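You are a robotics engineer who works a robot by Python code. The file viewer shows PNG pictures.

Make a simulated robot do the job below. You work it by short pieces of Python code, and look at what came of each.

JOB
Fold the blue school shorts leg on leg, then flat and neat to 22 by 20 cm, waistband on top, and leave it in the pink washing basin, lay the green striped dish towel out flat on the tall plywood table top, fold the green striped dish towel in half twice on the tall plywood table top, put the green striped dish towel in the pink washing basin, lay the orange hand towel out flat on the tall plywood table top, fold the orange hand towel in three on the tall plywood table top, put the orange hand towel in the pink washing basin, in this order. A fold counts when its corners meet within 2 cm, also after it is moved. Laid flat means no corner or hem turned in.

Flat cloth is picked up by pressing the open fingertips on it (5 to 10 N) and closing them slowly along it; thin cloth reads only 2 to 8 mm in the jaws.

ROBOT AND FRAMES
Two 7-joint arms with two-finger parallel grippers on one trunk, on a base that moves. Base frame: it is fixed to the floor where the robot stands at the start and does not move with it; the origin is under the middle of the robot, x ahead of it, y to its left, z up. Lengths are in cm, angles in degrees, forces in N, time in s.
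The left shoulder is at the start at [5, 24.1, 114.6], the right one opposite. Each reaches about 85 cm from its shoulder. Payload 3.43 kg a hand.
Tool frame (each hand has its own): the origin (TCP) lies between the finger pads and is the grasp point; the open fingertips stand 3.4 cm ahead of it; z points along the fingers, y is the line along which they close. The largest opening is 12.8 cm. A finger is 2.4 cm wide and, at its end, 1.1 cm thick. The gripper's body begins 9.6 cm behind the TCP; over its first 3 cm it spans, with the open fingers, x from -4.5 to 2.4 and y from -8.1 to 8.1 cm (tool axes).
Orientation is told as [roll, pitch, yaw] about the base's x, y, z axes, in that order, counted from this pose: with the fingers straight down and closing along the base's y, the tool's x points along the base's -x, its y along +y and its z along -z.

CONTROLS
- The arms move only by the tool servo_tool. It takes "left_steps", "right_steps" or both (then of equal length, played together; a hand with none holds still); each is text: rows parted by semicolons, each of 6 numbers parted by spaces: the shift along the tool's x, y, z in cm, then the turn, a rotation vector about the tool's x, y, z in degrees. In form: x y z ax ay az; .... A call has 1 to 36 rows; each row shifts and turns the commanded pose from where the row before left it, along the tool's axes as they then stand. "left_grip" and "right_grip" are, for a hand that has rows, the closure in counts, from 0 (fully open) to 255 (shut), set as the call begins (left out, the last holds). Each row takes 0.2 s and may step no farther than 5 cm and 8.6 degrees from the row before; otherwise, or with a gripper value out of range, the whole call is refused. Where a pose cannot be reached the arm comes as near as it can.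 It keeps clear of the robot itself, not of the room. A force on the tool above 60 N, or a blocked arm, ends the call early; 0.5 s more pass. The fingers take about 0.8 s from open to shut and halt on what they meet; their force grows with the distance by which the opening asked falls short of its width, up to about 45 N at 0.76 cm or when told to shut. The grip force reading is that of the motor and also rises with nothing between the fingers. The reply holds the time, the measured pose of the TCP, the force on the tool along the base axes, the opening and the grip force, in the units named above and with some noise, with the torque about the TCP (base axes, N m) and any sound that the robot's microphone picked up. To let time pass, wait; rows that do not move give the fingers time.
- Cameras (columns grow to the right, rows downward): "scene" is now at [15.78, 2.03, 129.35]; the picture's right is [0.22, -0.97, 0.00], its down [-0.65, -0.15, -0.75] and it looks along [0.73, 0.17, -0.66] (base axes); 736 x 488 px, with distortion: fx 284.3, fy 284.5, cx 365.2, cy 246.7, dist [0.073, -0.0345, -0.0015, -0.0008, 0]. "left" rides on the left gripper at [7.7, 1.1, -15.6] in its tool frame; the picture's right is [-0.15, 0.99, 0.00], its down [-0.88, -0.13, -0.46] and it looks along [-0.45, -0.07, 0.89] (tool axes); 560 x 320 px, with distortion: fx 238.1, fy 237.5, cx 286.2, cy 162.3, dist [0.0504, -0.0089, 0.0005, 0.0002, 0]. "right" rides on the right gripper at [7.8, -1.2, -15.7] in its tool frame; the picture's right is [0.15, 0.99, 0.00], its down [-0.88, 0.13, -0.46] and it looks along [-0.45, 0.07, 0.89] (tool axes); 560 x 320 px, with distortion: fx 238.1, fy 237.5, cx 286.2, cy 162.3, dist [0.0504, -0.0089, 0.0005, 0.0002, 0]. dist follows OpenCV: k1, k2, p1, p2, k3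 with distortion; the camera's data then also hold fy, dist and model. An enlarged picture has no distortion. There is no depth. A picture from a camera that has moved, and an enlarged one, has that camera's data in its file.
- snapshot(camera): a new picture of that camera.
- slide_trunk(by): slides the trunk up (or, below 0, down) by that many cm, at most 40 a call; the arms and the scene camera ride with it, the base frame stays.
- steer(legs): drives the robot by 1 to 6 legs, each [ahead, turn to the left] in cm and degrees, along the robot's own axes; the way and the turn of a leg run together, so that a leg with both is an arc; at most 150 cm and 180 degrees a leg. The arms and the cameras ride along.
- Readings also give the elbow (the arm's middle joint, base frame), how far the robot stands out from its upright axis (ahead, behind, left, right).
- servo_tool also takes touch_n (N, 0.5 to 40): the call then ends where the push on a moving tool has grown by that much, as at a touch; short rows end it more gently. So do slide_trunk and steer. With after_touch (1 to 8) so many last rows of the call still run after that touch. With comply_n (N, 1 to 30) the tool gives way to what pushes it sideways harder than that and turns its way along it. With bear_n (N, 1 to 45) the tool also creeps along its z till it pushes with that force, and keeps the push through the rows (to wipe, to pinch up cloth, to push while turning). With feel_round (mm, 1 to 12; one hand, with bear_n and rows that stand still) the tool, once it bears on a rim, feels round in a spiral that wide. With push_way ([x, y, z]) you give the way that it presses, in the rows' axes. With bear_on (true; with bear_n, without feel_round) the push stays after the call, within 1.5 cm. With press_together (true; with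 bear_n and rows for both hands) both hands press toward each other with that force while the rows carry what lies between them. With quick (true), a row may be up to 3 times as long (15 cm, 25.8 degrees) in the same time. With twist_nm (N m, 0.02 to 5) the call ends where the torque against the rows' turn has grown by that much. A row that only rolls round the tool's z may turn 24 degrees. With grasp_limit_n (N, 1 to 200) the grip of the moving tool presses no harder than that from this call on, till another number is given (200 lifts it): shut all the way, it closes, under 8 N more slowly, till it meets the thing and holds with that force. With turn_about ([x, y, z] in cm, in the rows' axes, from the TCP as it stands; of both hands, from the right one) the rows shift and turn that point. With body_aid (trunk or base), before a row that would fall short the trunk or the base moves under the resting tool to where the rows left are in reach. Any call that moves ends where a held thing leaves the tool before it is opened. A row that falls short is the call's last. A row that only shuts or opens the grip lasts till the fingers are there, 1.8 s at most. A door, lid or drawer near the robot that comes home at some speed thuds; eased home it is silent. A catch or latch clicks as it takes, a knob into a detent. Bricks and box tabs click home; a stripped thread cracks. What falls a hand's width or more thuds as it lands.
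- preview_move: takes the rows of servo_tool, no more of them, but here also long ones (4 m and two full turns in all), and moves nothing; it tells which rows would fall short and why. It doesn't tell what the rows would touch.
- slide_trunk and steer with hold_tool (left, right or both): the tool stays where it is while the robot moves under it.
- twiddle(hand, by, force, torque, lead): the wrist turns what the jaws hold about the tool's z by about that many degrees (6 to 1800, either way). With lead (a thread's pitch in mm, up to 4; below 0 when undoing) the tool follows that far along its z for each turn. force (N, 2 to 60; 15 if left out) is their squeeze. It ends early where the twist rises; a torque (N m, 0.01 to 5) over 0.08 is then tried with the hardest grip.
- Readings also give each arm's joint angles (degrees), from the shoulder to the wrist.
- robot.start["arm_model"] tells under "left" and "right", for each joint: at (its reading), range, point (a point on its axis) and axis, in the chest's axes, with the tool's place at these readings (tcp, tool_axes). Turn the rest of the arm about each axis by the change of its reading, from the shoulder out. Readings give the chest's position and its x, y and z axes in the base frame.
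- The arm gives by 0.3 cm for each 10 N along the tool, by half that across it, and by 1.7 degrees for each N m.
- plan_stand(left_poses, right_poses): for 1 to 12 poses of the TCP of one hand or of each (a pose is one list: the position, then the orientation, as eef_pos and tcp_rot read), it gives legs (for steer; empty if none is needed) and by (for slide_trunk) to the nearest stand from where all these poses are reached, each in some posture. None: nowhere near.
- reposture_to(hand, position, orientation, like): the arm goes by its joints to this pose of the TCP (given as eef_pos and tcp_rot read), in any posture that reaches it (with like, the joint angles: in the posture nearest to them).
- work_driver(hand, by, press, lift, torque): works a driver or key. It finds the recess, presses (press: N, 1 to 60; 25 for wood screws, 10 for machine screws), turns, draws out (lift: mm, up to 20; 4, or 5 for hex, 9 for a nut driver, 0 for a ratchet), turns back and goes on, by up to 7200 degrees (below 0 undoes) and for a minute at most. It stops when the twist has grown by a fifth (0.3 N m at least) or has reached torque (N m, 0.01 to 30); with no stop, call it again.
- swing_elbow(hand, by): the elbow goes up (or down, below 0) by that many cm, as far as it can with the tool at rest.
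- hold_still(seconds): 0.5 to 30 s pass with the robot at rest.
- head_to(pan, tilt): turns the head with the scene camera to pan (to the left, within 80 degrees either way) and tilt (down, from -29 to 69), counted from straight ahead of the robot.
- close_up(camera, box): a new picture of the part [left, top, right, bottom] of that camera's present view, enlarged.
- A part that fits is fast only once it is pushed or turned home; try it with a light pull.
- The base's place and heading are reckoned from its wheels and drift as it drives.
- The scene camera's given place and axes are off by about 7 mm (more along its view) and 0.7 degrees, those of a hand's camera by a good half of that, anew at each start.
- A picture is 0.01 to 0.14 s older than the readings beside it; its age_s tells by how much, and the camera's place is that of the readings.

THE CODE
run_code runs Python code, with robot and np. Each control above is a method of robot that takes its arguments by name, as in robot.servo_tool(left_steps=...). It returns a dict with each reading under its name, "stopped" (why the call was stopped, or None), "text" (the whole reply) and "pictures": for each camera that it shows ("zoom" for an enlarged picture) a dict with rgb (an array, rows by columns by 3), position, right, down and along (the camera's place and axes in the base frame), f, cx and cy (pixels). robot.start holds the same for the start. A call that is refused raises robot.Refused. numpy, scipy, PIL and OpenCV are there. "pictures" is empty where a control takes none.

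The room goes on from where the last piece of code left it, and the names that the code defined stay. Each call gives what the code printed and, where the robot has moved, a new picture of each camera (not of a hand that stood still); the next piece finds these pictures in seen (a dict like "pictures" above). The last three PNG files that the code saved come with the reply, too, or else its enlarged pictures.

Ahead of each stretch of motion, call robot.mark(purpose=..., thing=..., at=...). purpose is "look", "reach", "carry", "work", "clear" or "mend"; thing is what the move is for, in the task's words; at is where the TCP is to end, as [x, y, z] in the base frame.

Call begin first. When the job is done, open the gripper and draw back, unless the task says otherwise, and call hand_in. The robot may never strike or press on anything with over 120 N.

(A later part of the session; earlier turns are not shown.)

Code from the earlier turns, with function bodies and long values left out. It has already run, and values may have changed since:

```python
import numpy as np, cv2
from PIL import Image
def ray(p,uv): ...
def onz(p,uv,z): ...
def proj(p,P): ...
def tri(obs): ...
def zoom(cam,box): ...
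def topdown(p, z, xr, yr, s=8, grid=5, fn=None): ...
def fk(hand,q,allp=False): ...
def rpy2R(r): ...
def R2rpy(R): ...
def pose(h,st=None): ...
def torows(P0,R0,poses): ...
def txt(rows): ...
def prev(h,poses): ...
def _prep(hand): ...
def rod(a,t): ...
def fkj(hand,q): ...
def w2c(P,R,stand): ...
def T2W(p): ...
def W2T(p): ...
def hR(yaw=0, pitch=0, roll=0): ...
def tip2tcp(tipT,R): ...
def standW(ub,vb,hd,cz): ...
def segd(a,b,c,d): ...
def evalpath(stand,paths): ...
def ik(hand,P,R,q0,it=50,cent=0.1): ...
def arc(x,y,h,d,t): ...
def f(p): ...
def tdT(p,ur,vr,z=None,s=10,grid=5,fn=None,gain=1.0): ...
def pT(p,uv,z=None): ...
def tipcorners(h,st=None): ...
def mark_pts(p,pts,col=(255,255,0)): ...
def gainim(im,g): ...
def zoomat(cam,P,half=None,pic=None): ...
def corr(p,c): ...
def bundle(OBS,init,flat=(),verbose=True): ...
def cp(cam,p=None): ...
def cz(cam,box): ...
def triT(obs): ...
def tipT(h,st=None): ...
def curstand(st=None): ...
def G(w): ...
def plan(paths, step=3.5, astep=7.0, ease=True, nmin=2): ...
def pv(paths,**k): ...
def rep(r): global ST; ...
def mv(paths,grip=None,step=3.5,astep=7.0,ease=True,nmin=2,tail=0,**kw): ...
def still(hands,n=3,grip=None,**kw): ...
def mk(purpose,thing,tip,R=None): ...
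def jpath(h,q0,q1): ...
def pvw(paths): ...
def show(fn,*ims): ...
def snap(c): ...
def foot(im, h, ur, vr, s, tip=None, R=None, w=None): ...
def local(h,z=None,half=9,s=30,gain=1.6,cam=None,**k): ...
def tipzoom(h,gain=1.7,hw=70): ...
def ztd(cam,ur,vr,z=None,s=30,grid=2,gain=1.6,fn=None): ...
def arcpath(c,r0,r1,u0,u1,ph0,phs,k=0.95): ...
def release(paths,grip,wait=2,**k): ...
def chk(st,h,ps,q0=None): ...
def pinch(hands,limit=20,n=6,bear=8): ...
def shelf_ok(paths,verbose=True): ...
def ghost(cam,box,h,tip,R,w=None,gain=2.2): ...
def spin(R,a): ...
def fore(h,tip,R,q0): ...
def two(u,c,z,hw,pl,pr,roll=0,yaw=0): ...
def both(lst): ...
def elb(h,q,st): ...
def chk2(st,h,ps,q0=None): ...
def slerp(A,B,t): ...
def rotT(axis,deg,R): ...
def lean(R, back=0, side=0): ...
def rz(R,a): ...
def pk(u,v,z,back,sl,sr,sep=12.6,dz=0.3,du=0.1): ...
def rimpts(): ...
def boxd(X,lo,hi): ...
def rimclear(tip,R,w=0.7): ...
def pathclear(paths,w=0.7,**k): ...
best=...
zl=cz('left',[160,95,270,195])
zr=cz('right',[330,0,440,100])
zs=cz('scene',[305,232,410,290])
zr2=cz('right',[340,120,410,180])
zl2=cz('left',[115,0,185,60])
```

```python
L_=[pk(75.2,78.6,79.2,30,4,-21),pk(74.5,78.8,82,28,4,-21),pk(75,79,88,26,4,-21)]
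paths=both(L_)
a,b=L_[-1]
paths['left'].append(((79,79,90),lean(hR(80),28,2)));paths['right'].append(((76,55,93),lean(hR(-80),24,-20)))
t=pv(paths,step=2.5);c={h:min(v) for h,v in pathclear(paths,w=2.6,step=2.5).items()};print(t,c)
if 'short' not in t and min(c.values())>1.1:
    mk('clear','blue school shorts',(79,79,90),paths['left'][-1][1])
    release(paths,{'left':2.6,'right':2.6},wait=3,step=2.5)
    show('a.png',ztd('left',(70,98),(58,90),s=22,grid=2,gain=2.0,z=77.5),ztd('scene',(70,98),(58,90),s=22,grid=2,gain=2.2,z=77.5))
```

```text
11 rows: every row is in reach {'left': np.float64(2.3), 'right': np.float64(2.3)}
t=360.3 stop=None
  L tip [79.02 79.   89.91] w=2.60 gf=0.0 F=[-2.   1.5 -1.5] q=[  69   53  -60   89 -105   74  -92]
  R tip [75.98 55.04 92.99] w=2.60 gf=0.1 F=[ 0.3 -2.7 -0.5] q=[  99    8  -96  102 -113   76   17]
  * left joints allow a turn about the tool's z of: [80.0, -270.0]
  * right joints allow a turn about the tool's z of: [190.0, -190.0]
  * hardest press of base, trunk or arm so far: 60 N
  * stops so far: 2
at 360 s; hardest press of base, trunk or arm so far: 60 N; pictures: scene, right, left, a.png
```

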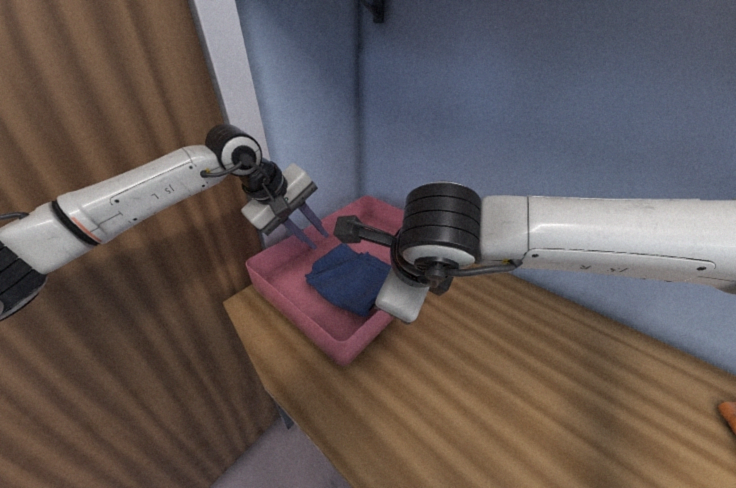

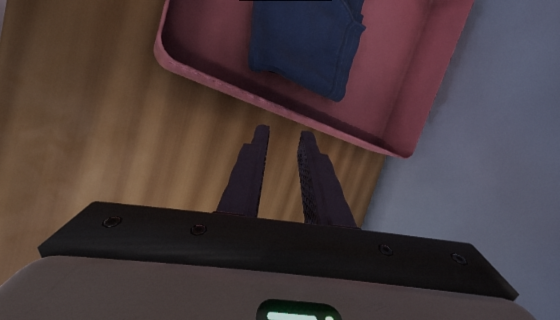

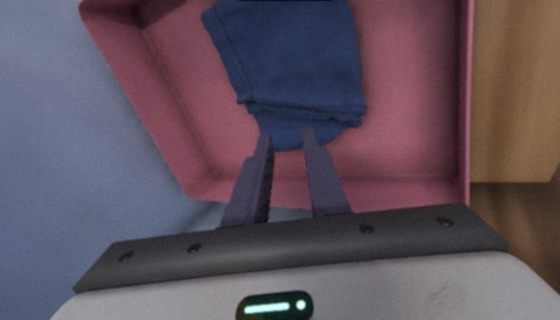

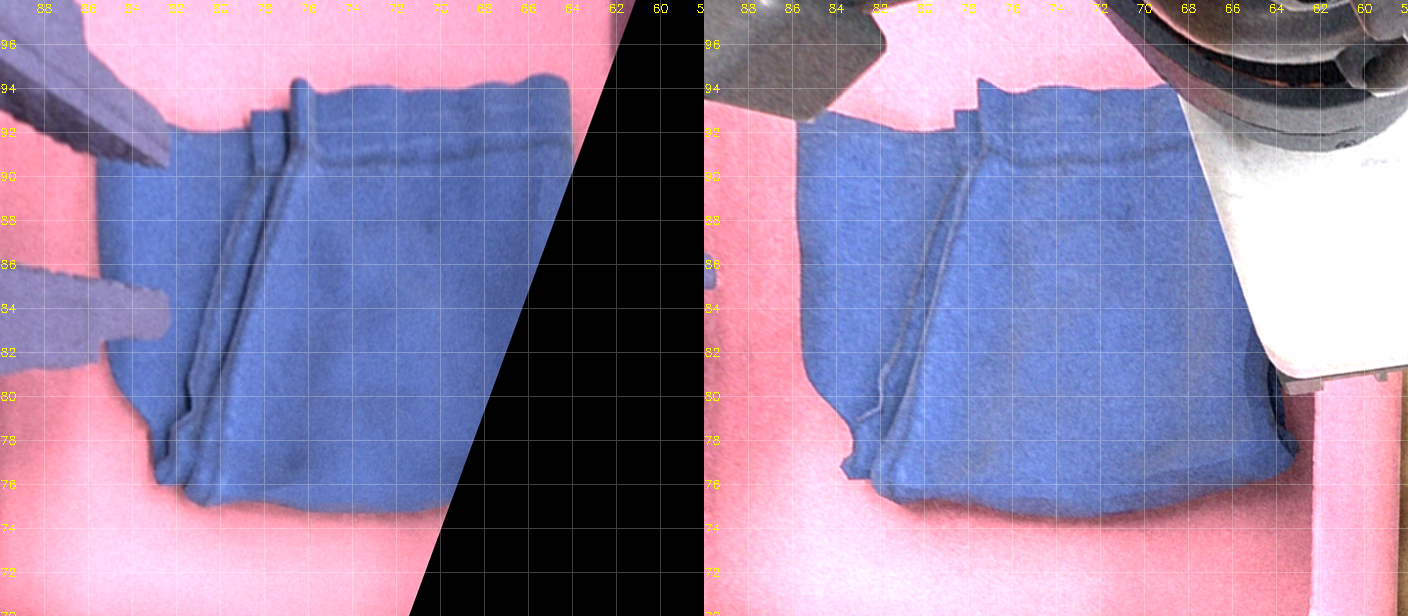

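```python
Rt=lean(hR(90),35,-4)
paths={'left':[((89,74.5,84),Rt),((92.5,73.9,80.2),Rt),((92.7,74.3,78.8),Rt),((92.8,77.4,78.6),Rt)],
       'right':[((75,45,94),lean(hR(-70),20,-16)),((74,36,94),lean(hR(-62),16,-12)),((73.5,33,94),lean(hR(-58),15,-11)),((73,29,94),lean(hR(-54),14,-10))]}
t=pv(paths,step=2.5);c=min(pathclear({'left':paths['left']},w=0)['left']);print(t,c)
if 'short' not in t and c>1.5:
    mk('work','blue school shorts',(92.8,77.4,78),Rt)
    mv(paths,grip={'left':0},step=2.5)
    mv({'left':[((92.8,77.5,77.3),Rt)]},step=0.7,ease=False,touch_n=5)
    show('a.png',tipzoom('left',2.4),ztd('scene',(72,98),(58,90),s=20,grid=2,gain=2.2,z=77.5))
```

```text
13 rows: every row is in reach 8.2
t=363.3 stop=None
  L tip [92.76 77.4  78.59] w=0.00 gf=34.2 F=[-1.5  0.4 -1.2] q=[  64   28  -66   58 -122   52  -84]
  R tip [72.97 28.95 94.09] w=2.60 gf=0.1 F=[-0.2 -2.   0.3] q=[107  50 -94 138 -92  83 -16]
  * left joints allow a turn about the tool's z of: [90.0, -280.0]
  * right joints allow a turn about the tool's z of: [180.0, -150.0]
  * hardest press of base, trunk or arm so far: 60 N
  * stops so far: 2
t=364.7 stop=stopped in row 2 (left hand): the force on the tool changed by as much as was asked; the commanded pose now lies on the row's line, as far along as the tool got
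  L tip [92.84 77.45 77.95] w=0.00 gf=33.7 F=[-1.3  1.5  2.9] q=[  64   28  -66   57 -122   51  -85]
  R tip [72.97 28.97 94.14] w=2.60 gf=0.1 F=[-0.3 -1.9 -1.4] q=[107  50 -94 138 -92  84 -16]
  * left joints allow a turn about the tool's z of: [90.0, -280.0]
  * hardest press of base, trunk or arm so far: 60 N
  * stops so far: 2
  * stopped in row 2 (left hand): the force on the tool changed by as much as was asked; the commanded pose now lies on the row's line, as far along as the tool got
at 365 s; hardest press of base, trunk or arm so far: 60 N; pictures: scene, right, left, a.png
```

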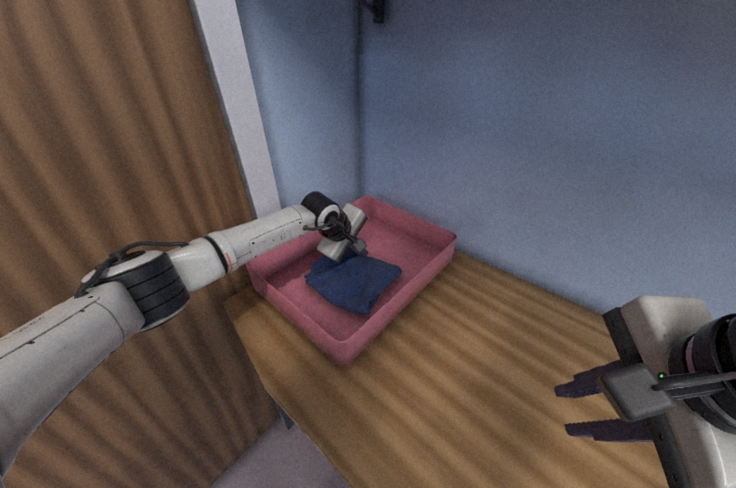

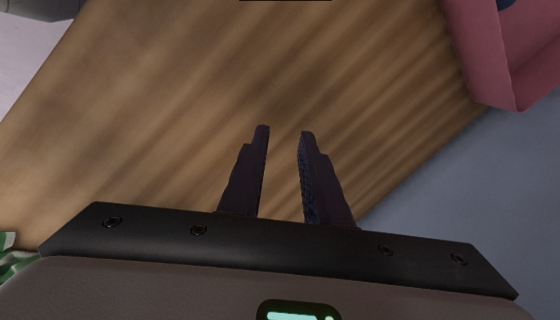

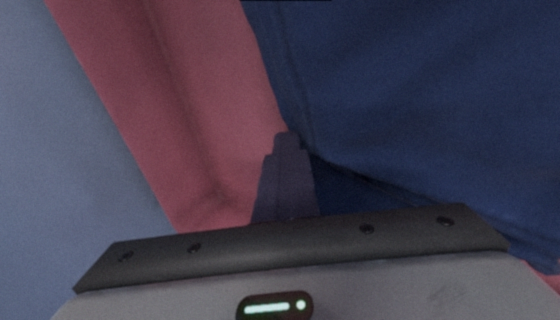

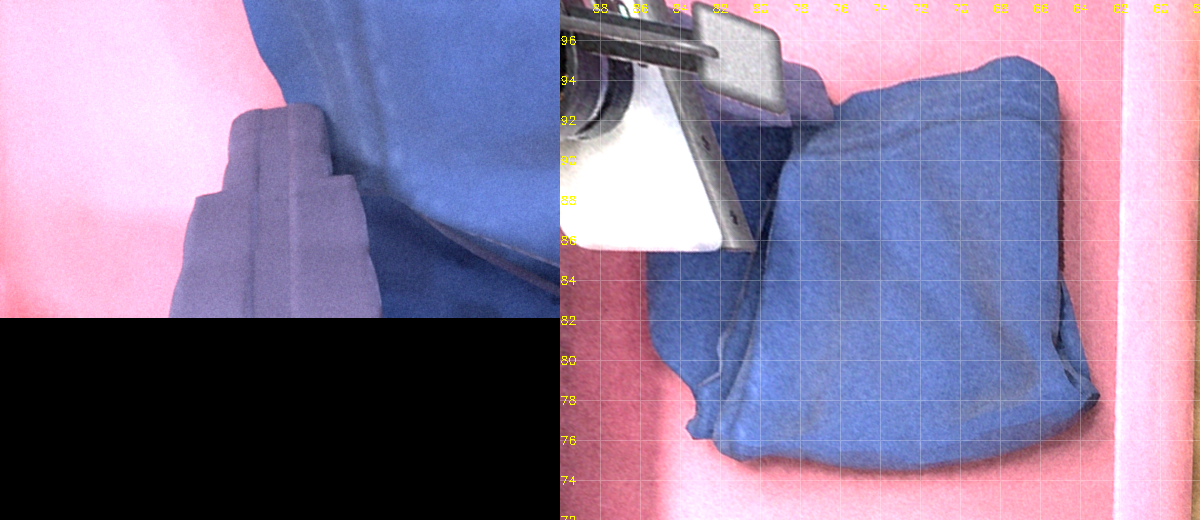

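```python
Rh=lean(hR(90),36,-6)
paths={'left':[((92.6,77.6,80.5),Rt),((91.6,82,82),Rh),((91.3,85.0,80.6),Rh)]}
t=pv(paths,step=2.5);c=min(pathclear(paths,w=0)['left']);print(t,c)
if 'short' not in t and c>1.2:
    mk('work','blue school shorts',(91.3,84,77.3),Rh)
    mv(paths,step=2.5)
    zl=cz('left',[230,40,390,170]);zs=cz('scene',[320,232,410,285])
    show('a.png',gainim(zl['rgb'],2.4),gainim(zs['rgb'],2.6))
    show('b.png',ztd('left',(80,98),(66,90),s=28,grid=2,gain=2.2,z=77.8))
```

```text
6 rows: every row is in reach 5.0
t=366.4 stop=None
  L tip [91.22 85.07 80.39] w=0.00 gf=34.0 F=[-0.4  1.3  0.5] q=[  66   32  -64   52 -115   51  -94]
  R tip [72.99 28.98 94.14] w=2.60 gf=0.1 F=[-0.3 -1.9 -1.5] q=[107  50 -94 138 -92  84 -16]
  * left joints allow a turn about the tool's z of: [80.0, -290.0]
  * hardest press of base, trunk or arm so far: 60 N
  * stops so far: 2
at 366 s; hardest press of base, trunk or arm so far: 60 N; pictures: scene, left, a.png, b.png
```

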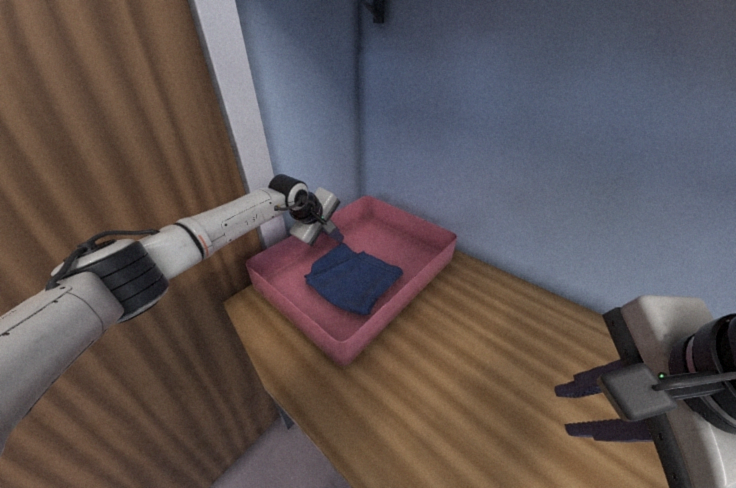

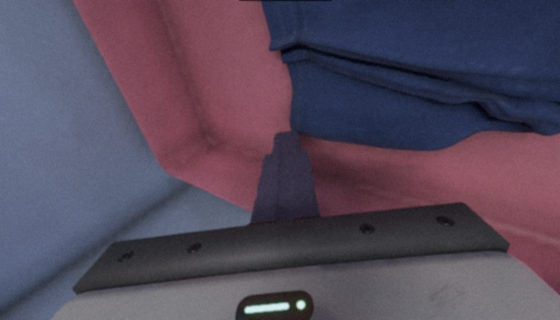

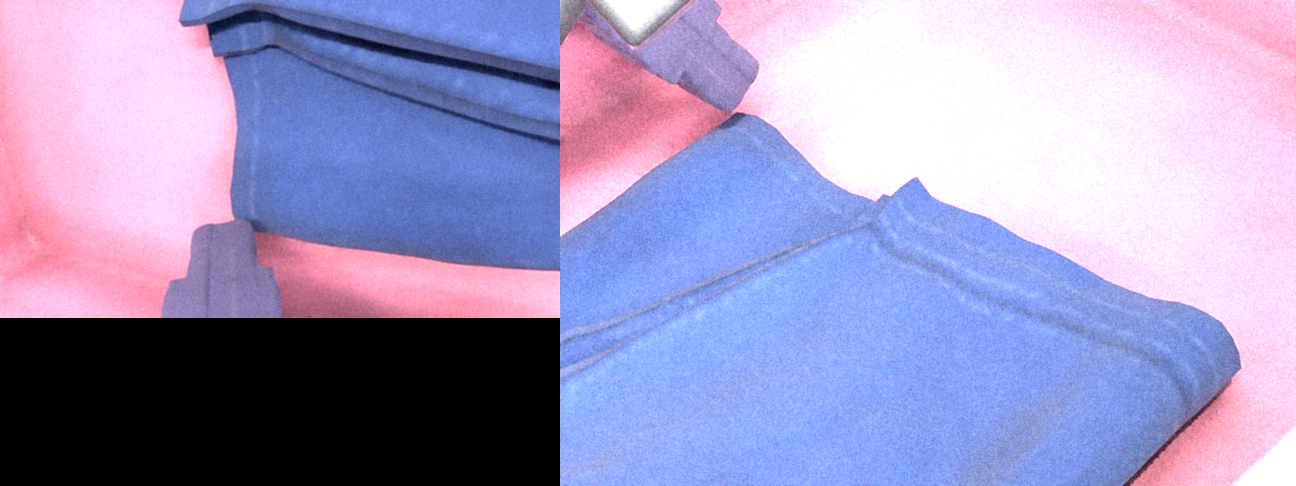

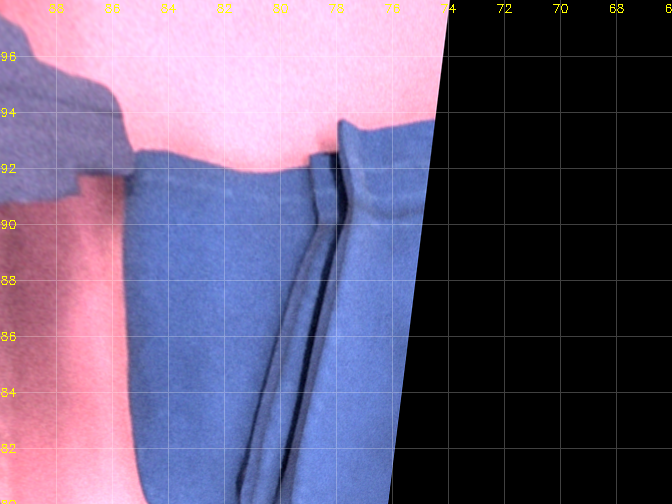

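```python
print('top waist',triT([(zl,(180,20)),(zs,(357,178))]),'low',triT([(zl,(212,56)),(zs,(323,195))]),'hem',triT([(zl,(237,222)),(zs,(180,113))]))
mv({'left':[((91.4,84.8,78.9),Rh),((91.4,83.9,77.9),Rh),((91.4,83.7,76.9),Rh)]},step=0.6,ease=False,touch_n=5)
zs=cz('scene',[320,232,410,285])
show('a.png',tipzoom('left',2.4),gainim(zs['rgb'],2.6))
```

```text
top waist (array([92.96, 77.63, 78.66]), array([0.01, 0.01])) low (array([92.94, 79.11, 77.14]), array([0.08, 0.08])) hem (array([92.02, 85.06, 78.24]), array([0.09, 0.09]))
t=368.8 stop=stopped in row 7 (left hand): the force on the tool changed by as much as was asked; the commanded pose now lies on the row's line, as far along as the tool got
  L tip [91.45 83.67 77.35] w=0.00 gf=34.2 F=[-1.2  0.8  2.7] q=[  64   31  -65   51 -118   48  -93]
  R tip [72.97 28.97 94.14] w=2.60 gf=0.1 F=[-0.4 -0.9 -2.3] q=[107  50 -94 138 -92  84 -16]
  * left joints allow a turn about the tool's z of: [80.0, -290.0]
  * hardest press of base, trunk or arm so far: 60 N
  * stops so far: 2
  * stopped in row 7 (left hand): the force on the tool changed by as much as was asked; the commanded pose now lies on the row's line, as far along as the tool got
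at 369 s; hardest press of base, trunk or arm so far: 60 N; pictures: scene, left, a.png
```

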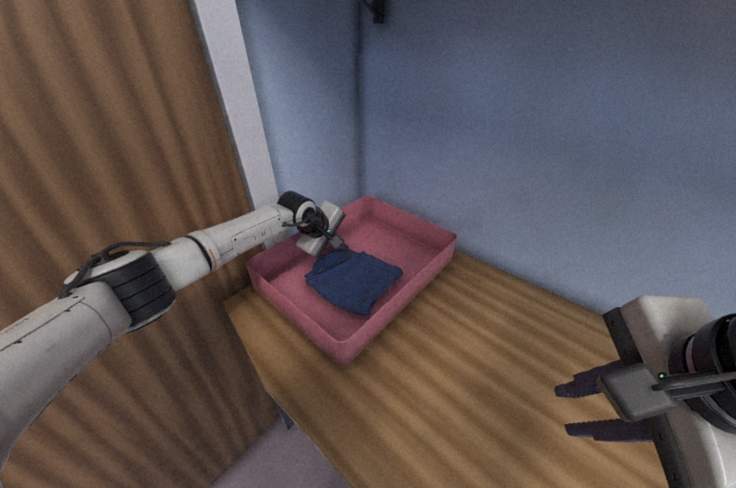

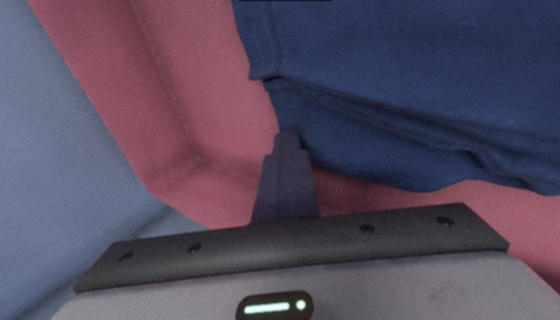

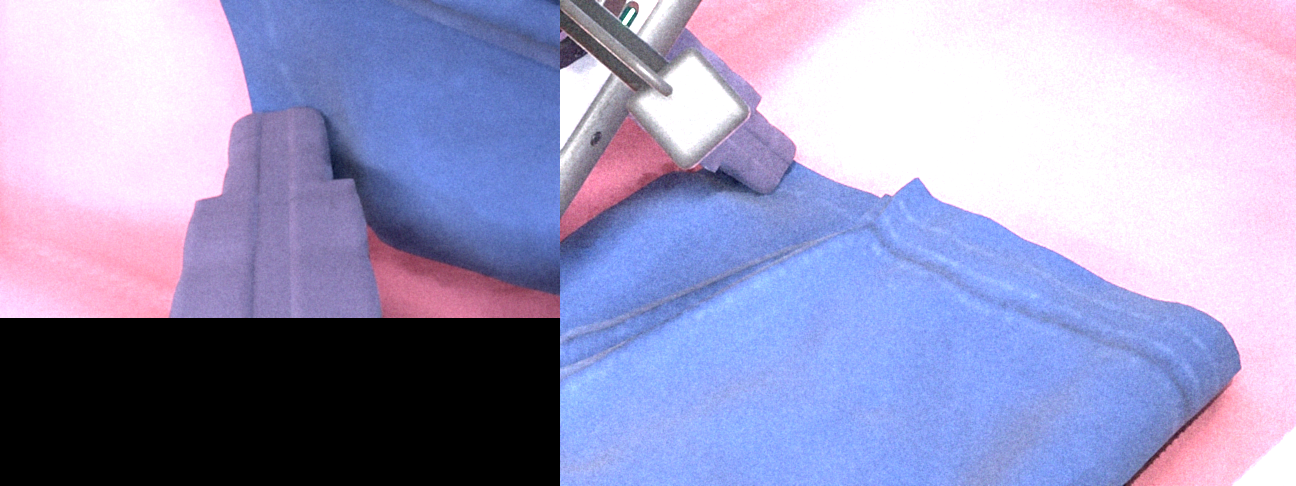

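```python
print(tipT('left'),tipT('right'))
paths={'left':[((91.3,83.7,79.3),Rh),((89.5,82.5,83),Rh)]}
mk('clear','blue school shorts',(89.5,82.5,83),Rh)
mv(paths,step=2.0)
zl=cz('left',[220,40,400,170]);zs=cz('scene',[320,232,410,285])
show('a.png',gainim(zl['rgb'],2.4),gainim(zs['rgb'],2.6))
show('b.png',ztd('left',(76,98),(66,90),s=26,grid=2,gain=2.2,z=77.5),ztd('scene',(72,98),(60,90),s=22,grid=2,gain=2.2,z=77.5))
```

```text
[91.45 83.67 77.35] [72.97 28.97 94.14]
t=370.7 stop=None
  L tip [89.43 82.5  82.96] w=0.00 gf=34.6 F=[-1.5  3.6 -0.9] q=[  66   38  -65   67 -119   55  -84]
  R tip [72.99 28.97 94.14] w=2.60 gf=0.0 F=[-0.6 -1.  -2.3] q=[107  50 -94 138 -92  84 -16]
  * left joints allow a turn about the tool's z of: [90.0, -280.0]
  * hardest press of base, trunk or arm so far: 60 N
  * stops so far: 2
at 371 s; hardest press of base, trunk or arm so far: 60 N; pictures: scene, left, a.png, b.png
```

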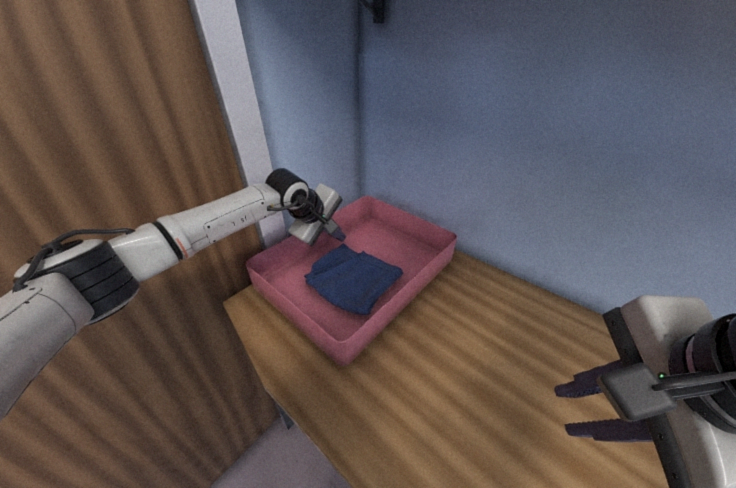

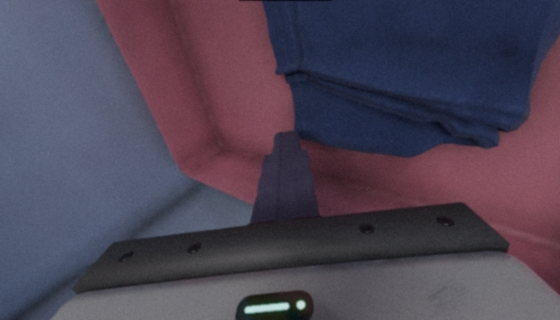

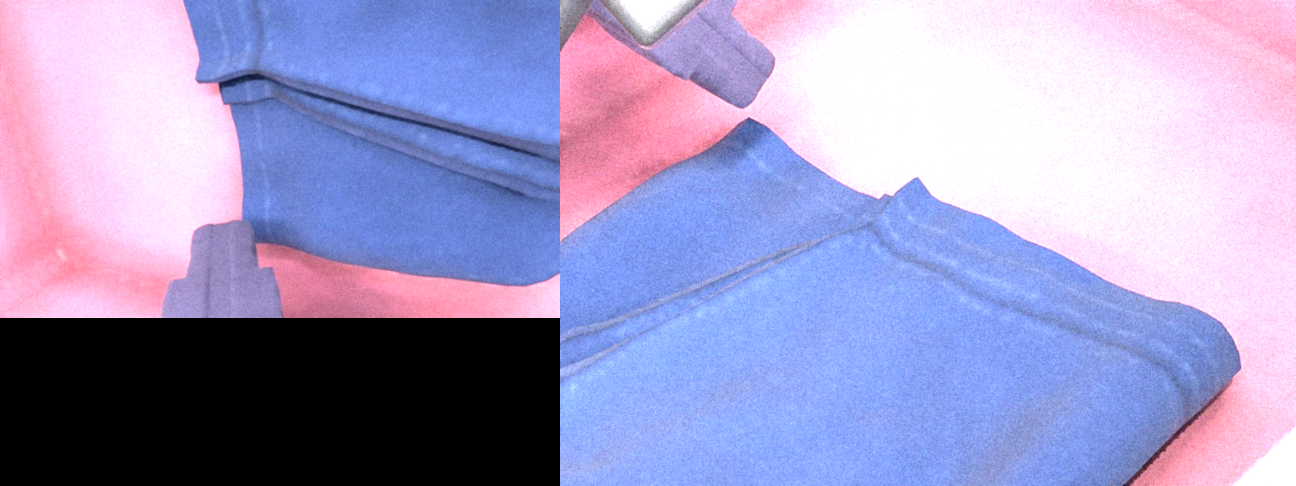

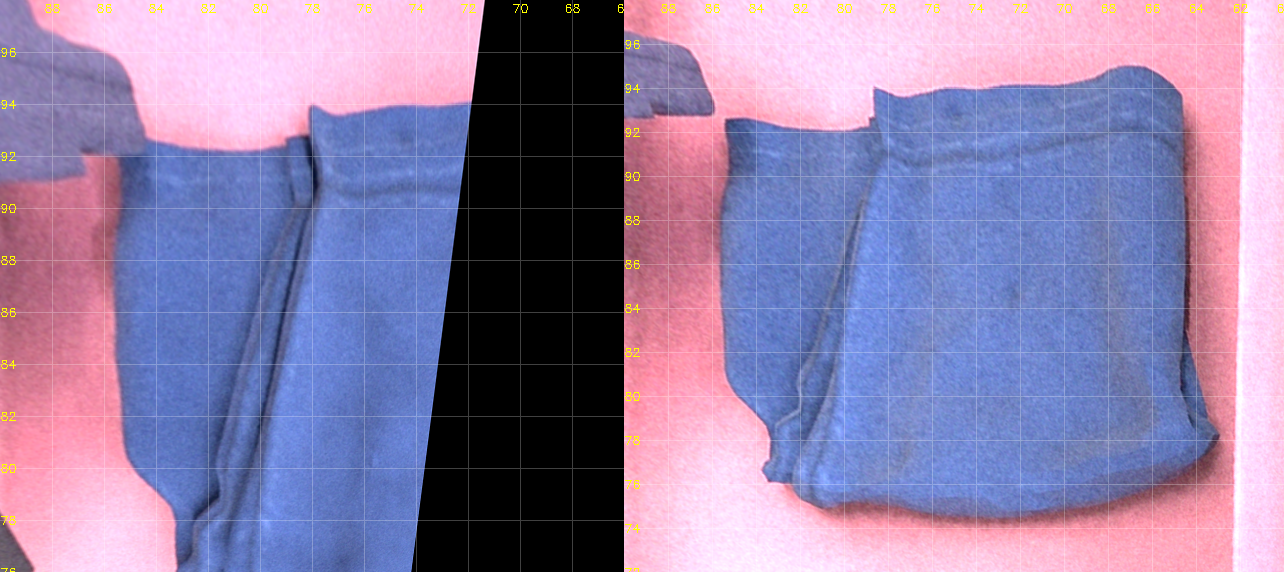

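```python
paths={'left':[((91.8,75.3,82),Rt),((92.7,74.9,79.6),Rt),((92.8,75.6,78.5),Rt),((92.8,78.8,78.45),Rt),((92.5,79.3,80.5),Rt),((86,79,86),lean(hR(85),30,-2))]}
t=pv(paths,step=2.0);print(t)
if 'short' not in t:
    mk('work','blue school shorts',(92.8,78.8,78.45),Rt)
    mv(paths,step=2.0)
    zl=cz('left',[220,70,340,170]);zs=cz('scene',[320,232,410,285])
    show('a.png',gainim(zl['rgb'],2.4),gainim(zs['rgb'],2.6))
    show('b.png',ztd('left',(72,98),(60,90),s=22,grid=2,gain=2.2,z=77.5),ztd('scene',(72,98),(60,90),s=22,grid=2,gain=2.2,z=77.5))
```

```text
14 rows: every row is in reach
t=373.9 stop=None
  L tip [86.01 79.05 86.01] w=0.00 gf=34.1 F=[-1.3  1.6 -2.1] q=[  70   42  -65   75 -113   67  -86]
  R tip [72.98 28.97 94.14] w=2.60 gf=0.0 F=[-0.  -2.8 -1. ] q=[107  50 -94 138 -92  84 -16]
  * left joints allow a turn about the tool's z of: [80.0, -290.0]
  * hardest press of base, trunk or arm so far: 60 N
  * stops so far: 2
at 374 s; hardest press of base, trunk or arm so far: 60 N; pictures: scene, left, a.png, b.png
```

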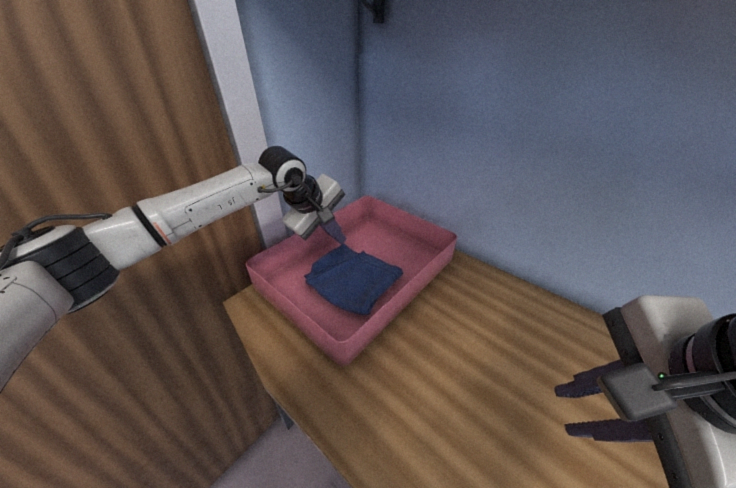

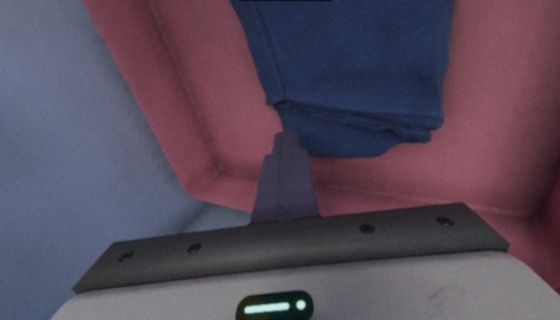

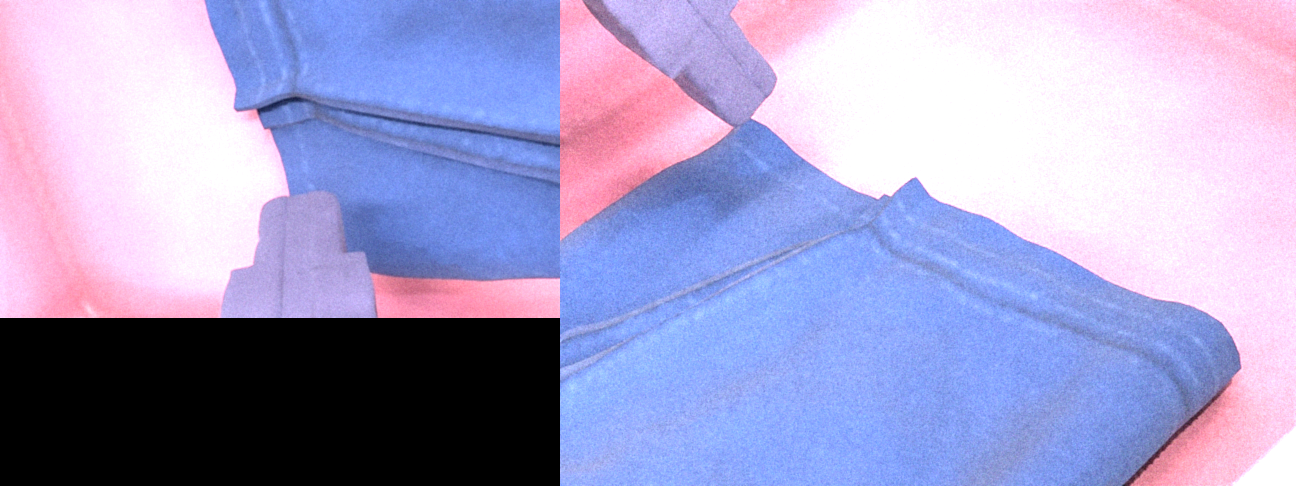

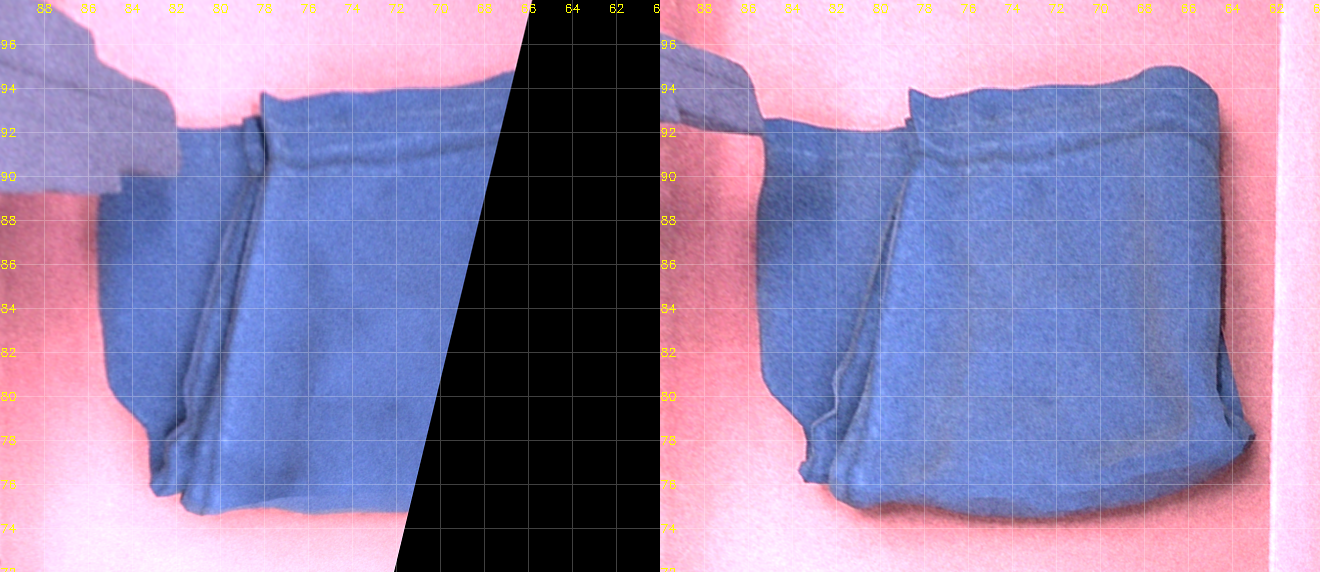

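```python
zl=cz('left',[255,92,295,122]);zs=cz('scene',[350,245,380,265])
show('a.png',gainim(zl['rgb'],2.6),gainim(zs['rgb'],2.8))
```

```text
at 374 s; hardest press of base, trunk or arm so far: 60 N; pictures: a.png
```

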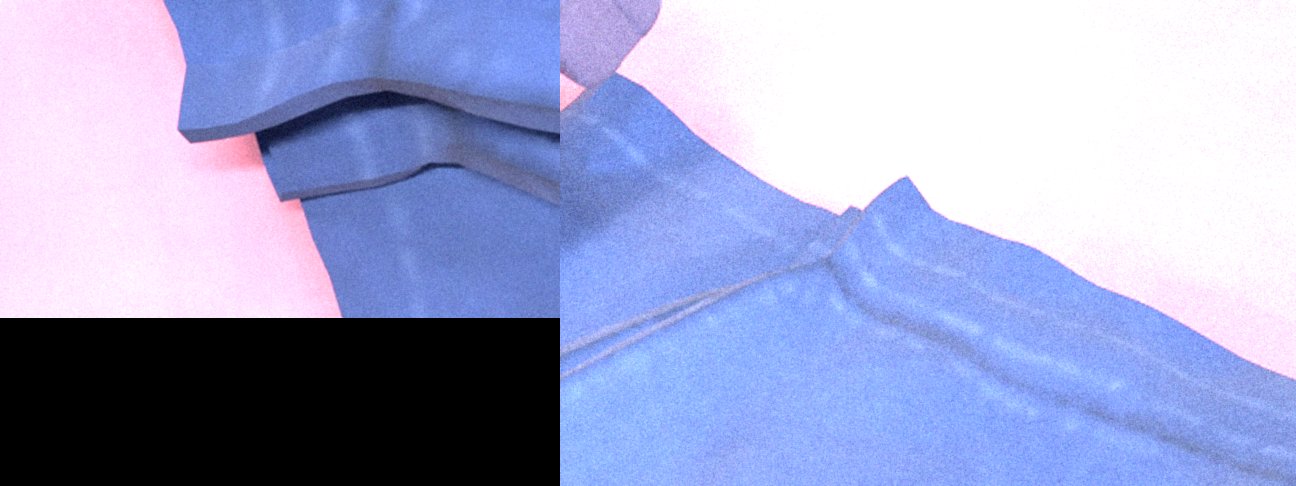

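```python
a,_=triT([(zl,(178,129)),(zs,(347,177))]);b,_2=triT([(zl,(278,194)),(zs,(290,206))])
print(a,_,b,_2,np.linalg.norm(a-b),np.linalg.norm((a-b)[:2]))
print(triT([(zl,(186,64)),(zs,(374,213))]))
```

```text
[92.99 77.72 78.61] [0. 0.] [92.83 79.06 77.23] [0.01 0.01] 1.9301813386311648 1.3495184326269902
(array([93.18, 77.18, 77.87]), array([0.01, 0.01]))
at 374 s; hardest press of base, trunk or arm so far: 60 N; pictures: none, as the robot has not moved
```

```python
def RF(x,y,z,st=None):
    st=st or curstand();c,s_=np.cos(np.radians(st[2])),np.sin(np.radians(st[2]))
    return tuple(W2T(np.array([st[0]+c*x-s_*y,st[1]+s_*x+c*y,z])))
hd=curstand()[2]-8.7
paths={'left':[((80,76,93),lean(hR(80),24,0)),(RF(45,21,95),hR(hd+45,-8,8))],
       'right':[(RF(37,-21,94.5),hR(hd-62,-8,-6)),(RF(38,-26,95),hR(hd-50,-8,-6))]}
t=pv(paths);print(t,shelf_ok(paths),paths['left'][-1][0])
if 'short' not in t:
    mk('reach','green striped dish towel',(76,12,95))
    mv(paths,grip={'left':4,'right':4})
    rep(robot.steer(legs=[[0,-57]]))
    rep(robot.head_to(pan=-6,tilt=44))
    st=curstand();print(W2T(np.r_[st[:2],0]),st[2]-8.7)
```

```text
highest point under the shelf: 127.5
11 rows: every row is in reach True (np.float64(66.78266350631968), np.float64(65.58513237449046), np.float64(95.0))
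t=376.6 stop=None
  L tip [66.73 65.68 95.11] w=4.00 gf=0.1 F=[-0.2  0.4  0. ] q=[ 93  40 -82  90 -79 107 -83]
  R tip [78.71 19.62 95.  ] w=4.00 gf=0.0 F=[ 1.3 -1.2 -0.4] q=[104  58 -94 110 -71  99 -78]
  * left joints allow a turn about the tool's z of: [90.0, -260.0]
  * right joints allow a turn about the tool's z of: [250.0, -90.0]
  * hardest press of base, trunk or arm so far: 60 N
  * stops so far: 2
t=379.7 stop=None
  L tip [82.61 20.5  95.1 ] w=4.00 gf=0.1 F=[ 0.7  1.3 -0.7] q=[ 93  40 -82  90 -79 107 -83]
  R tip [ 50.06 -14.29  94.99] w=4.00 gf=0.1 F=[-2.1 -0.9 -1.3] q=[104  58 -94 110 -71  99 -78]
  * hardest press of base, trunk or arm so far: 60 N
  * stops so far: 2
t=381.0 stop=None
  L tip [82.61 20.5  95.09] w=4.00 gf=0.0 F=[ 0.8  1.3 -0.6] q=[ 93  40 -82  90 -79 107 -83]
  R tip [ 50.06 -14.28  95.  ] w=4.00 gf=0.1 F=[-2.  -0.9 -1.3] q=[104  58 -94 110 -71  99 -78]
  * hardest press of base, trunk or arm so far: 60 N
  * stops so far: 2
[33.54655565 28.69589874  0.        ] -34.593697036919856
at 381 s; hardest press of base, trunk or arm so far: 60 N; pictures: scene, right, left
```

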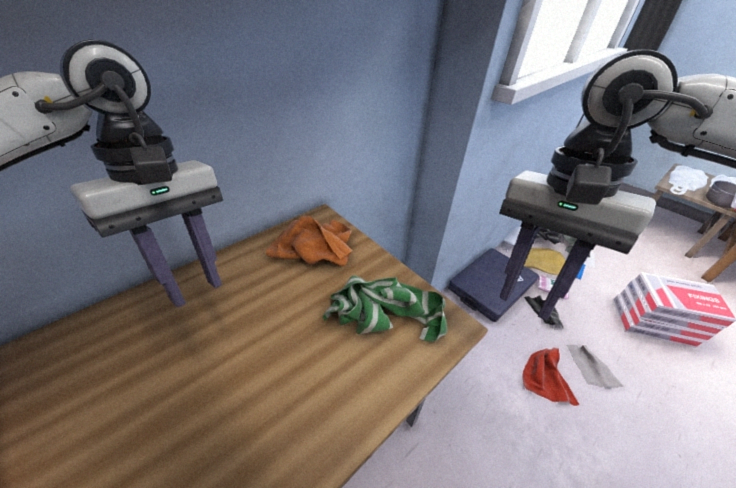

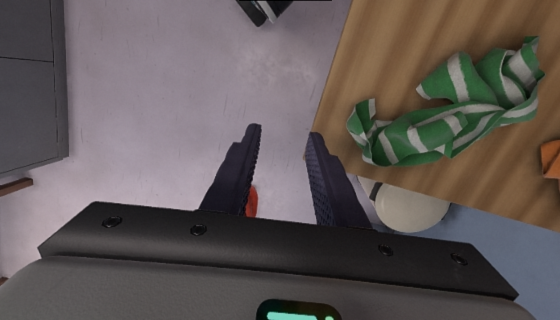

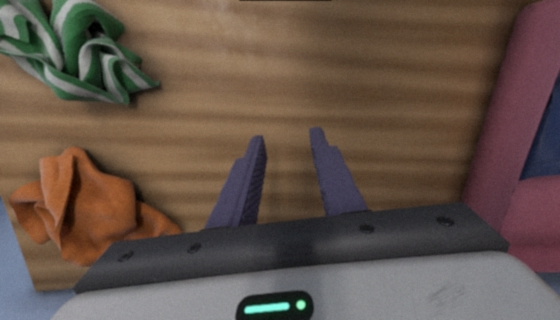

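```python
gs=cz('scene',[315,262,455,355]);gr=cz('right',[335,30,555,175]);gl=cz('left',[0,0,175,110])
up=lambda p,g,f=2:np.array(Image.fromarray(gainim(p['rgb'],g)).resize((p['rgb'].shape[1]*f,p['rgb'].shape[0]*f),Image.LANCZOS))
show('a.png',up(gs,1.7));show('b.png',up(gr,1.9));show('c.png',up(gl,1.7))
```

```text
at 381 s; hardest press of base, trunk or arm so far: 60 N; pictures: a.png, b.png, c.png
```

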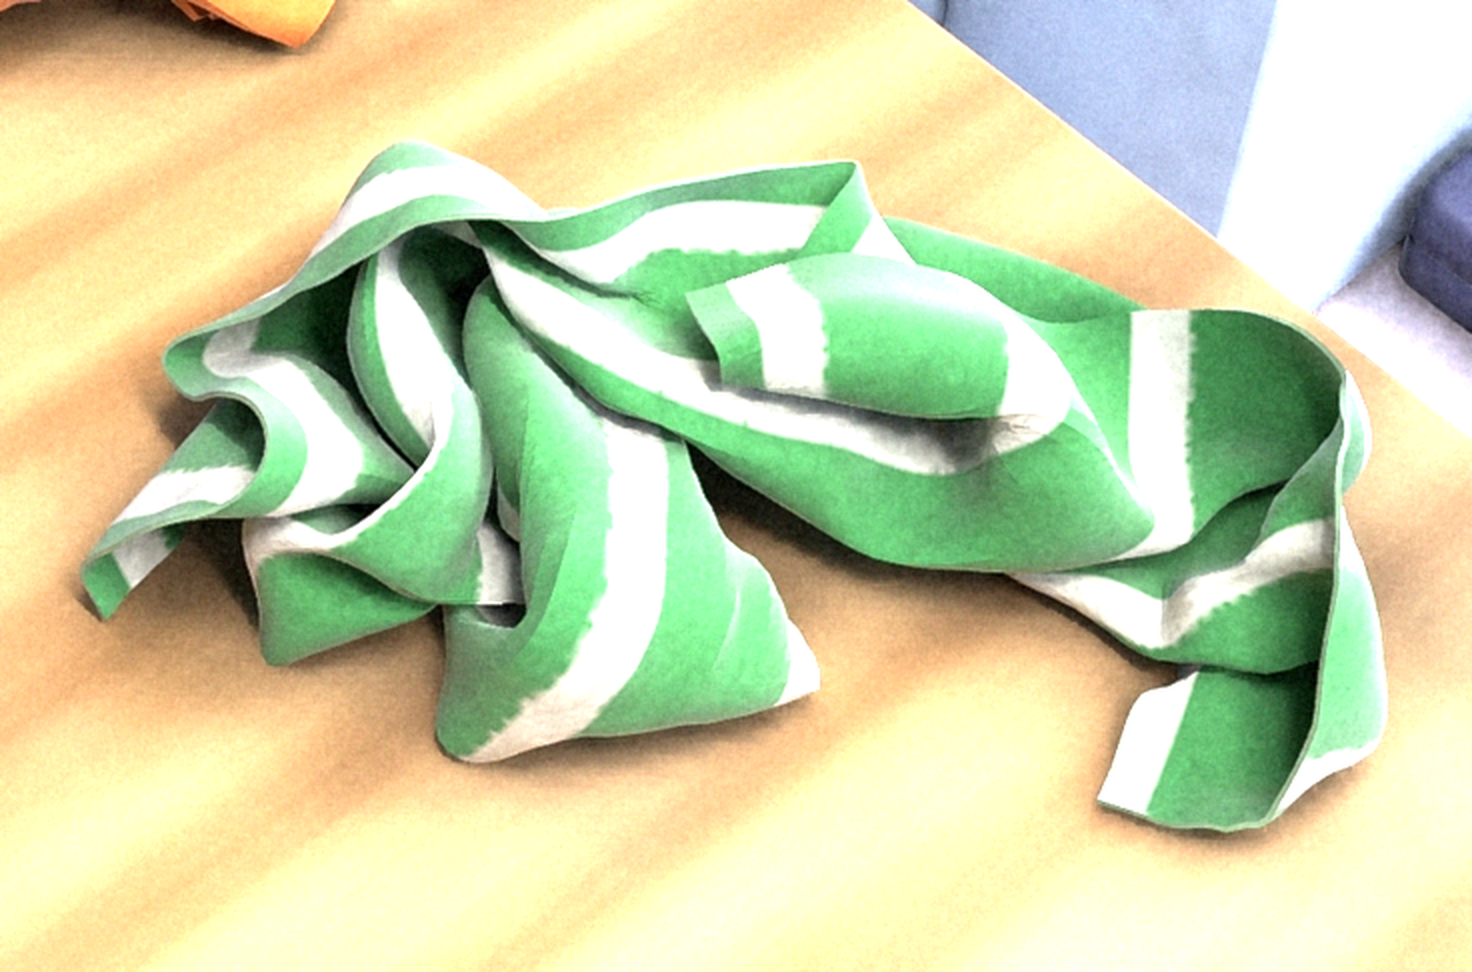

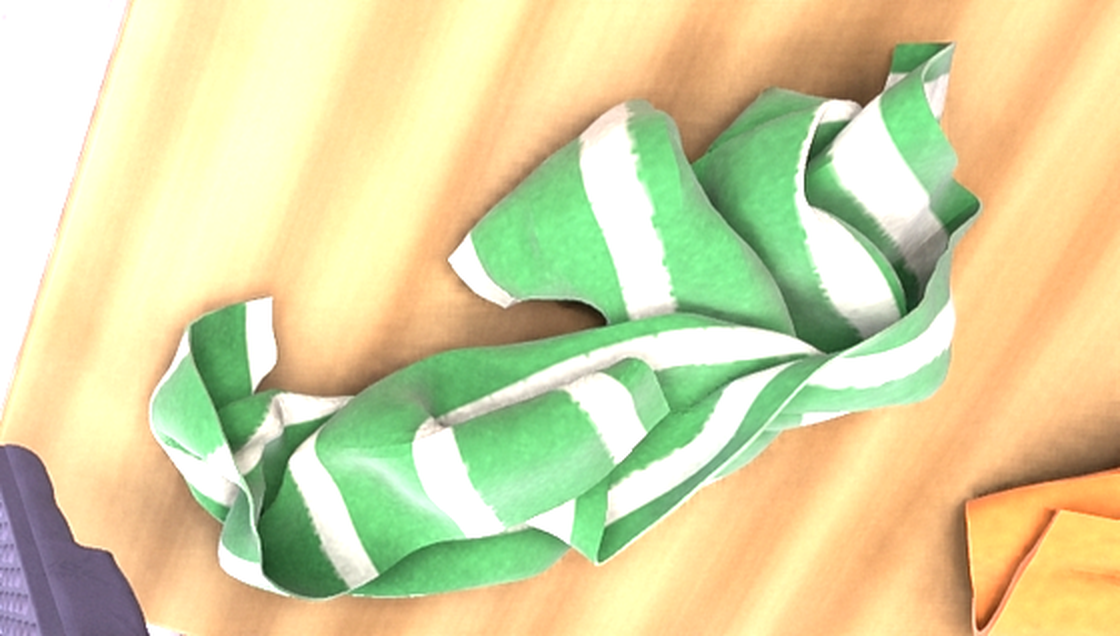

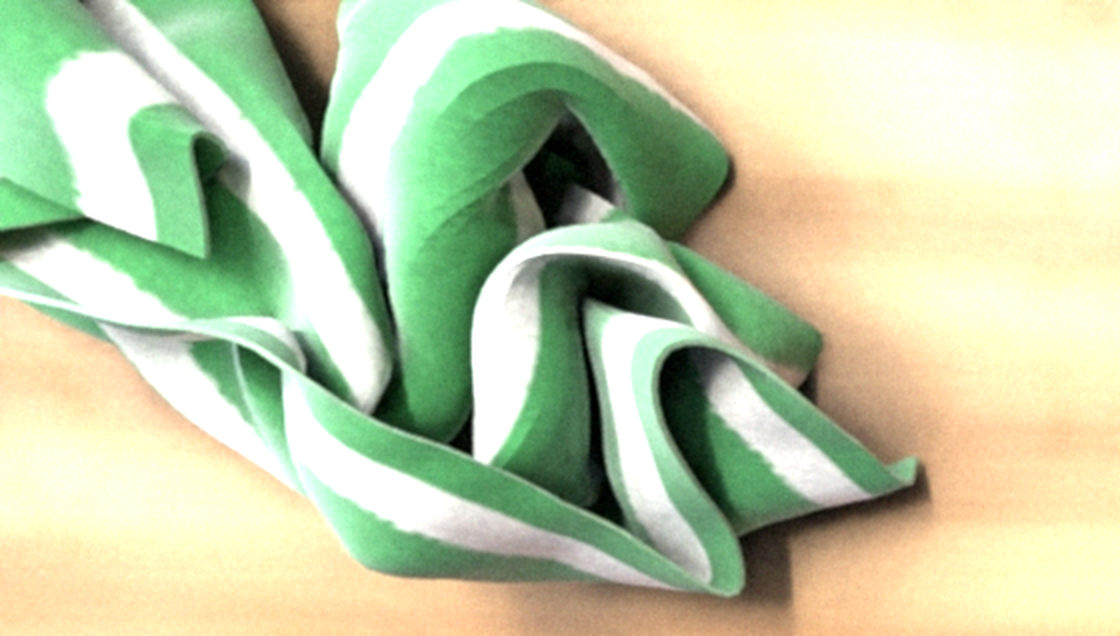

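```python
H=lambda a:(a[0]/2,a[1]/2)
def t3(s=None,r=None,l=None):
    obs=[(p,H(a)) for p,a in ((gs,s),(gr,r),(gl,l)) if a is not None];X,e=triT(obs);return X,np.round(e,2)
pts=dict(C1=t3((105,620),(895,45)),C1bend=t3((84,565),(955,43),(912,472)),C1stripe=t3((130,587),(890,74)),
 A1=t3((250,480),(885,95)),A2=t3((165,350),(980,205),(740,595)),A3=t3((460,215),(835,358)),A4=t3((855,160),(598,562)),A5=t3((722,385),(640,360),(200,135)),
 C2=t3((688,293),(668,410),(207,257)),C2s1=t3((728,283),(648,432),(157,240)),C2s2=t3((785,265),(615,465),(80,215)),
 C3=t3((1098,803),(272,297)),C3s=t3((1147,818),(245,301)),B1=t3((1275,820),(192,325)),B2=t3((1190,310),(350,590)),B2b=t3((1132,311),(378,573)),C4=t3((820,688),(447,260)))
for k,v in pts.items():print(k,*v)
```

```text
C1 [77.26  3.52 75.88] [0.14 0.14]
C1bend [77.81  3.68 77.18] [0.25 0.13 0.37]
C1stripe [77.51  2.72 75.96] [0.15 0.15]
A1 [75.2   0.93 80.11] [0.46 0.46]
A2 [80.69 -0.48 77.74] [0.27 0.08 0.25]
A3 [77.32 -6.16 80.58] [0.47 0.47]
A4 [ 73.59 -13.97  80.1 ] [0.19 0.19]
A5 [71.3  -7.62 80.46] [0.1  0.11 0.03]
C2 [73.5  -8.82 79.76] [0.26 0.1  0.18]
C2s1 [73.19 -9.63 79.79] [0.22 0.08 0.16]
C2s2 [ 72.74 -10.89  79.8 ] [0.21 0.11 0.12]
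C3 [61.35 -8.64 76.19] [0.08 0.08]
C3s [60.46 -9.01 76.4 ] [0.08 0.08]
B1 [ 58.67 -10.22  77.52] [0. 0.]
B2 [ 66.88 -17.37  78.75] [0.12 0.12]
B2b [ 67.72 -16.57  78.49] [0.16 0.16]
C4 [66.37 -6.05 76.73] [0.13 0.13]
at 381 s; hardest press of base, trunk or arm so far: 60 N; pictures: none, as the robot has not moved
```

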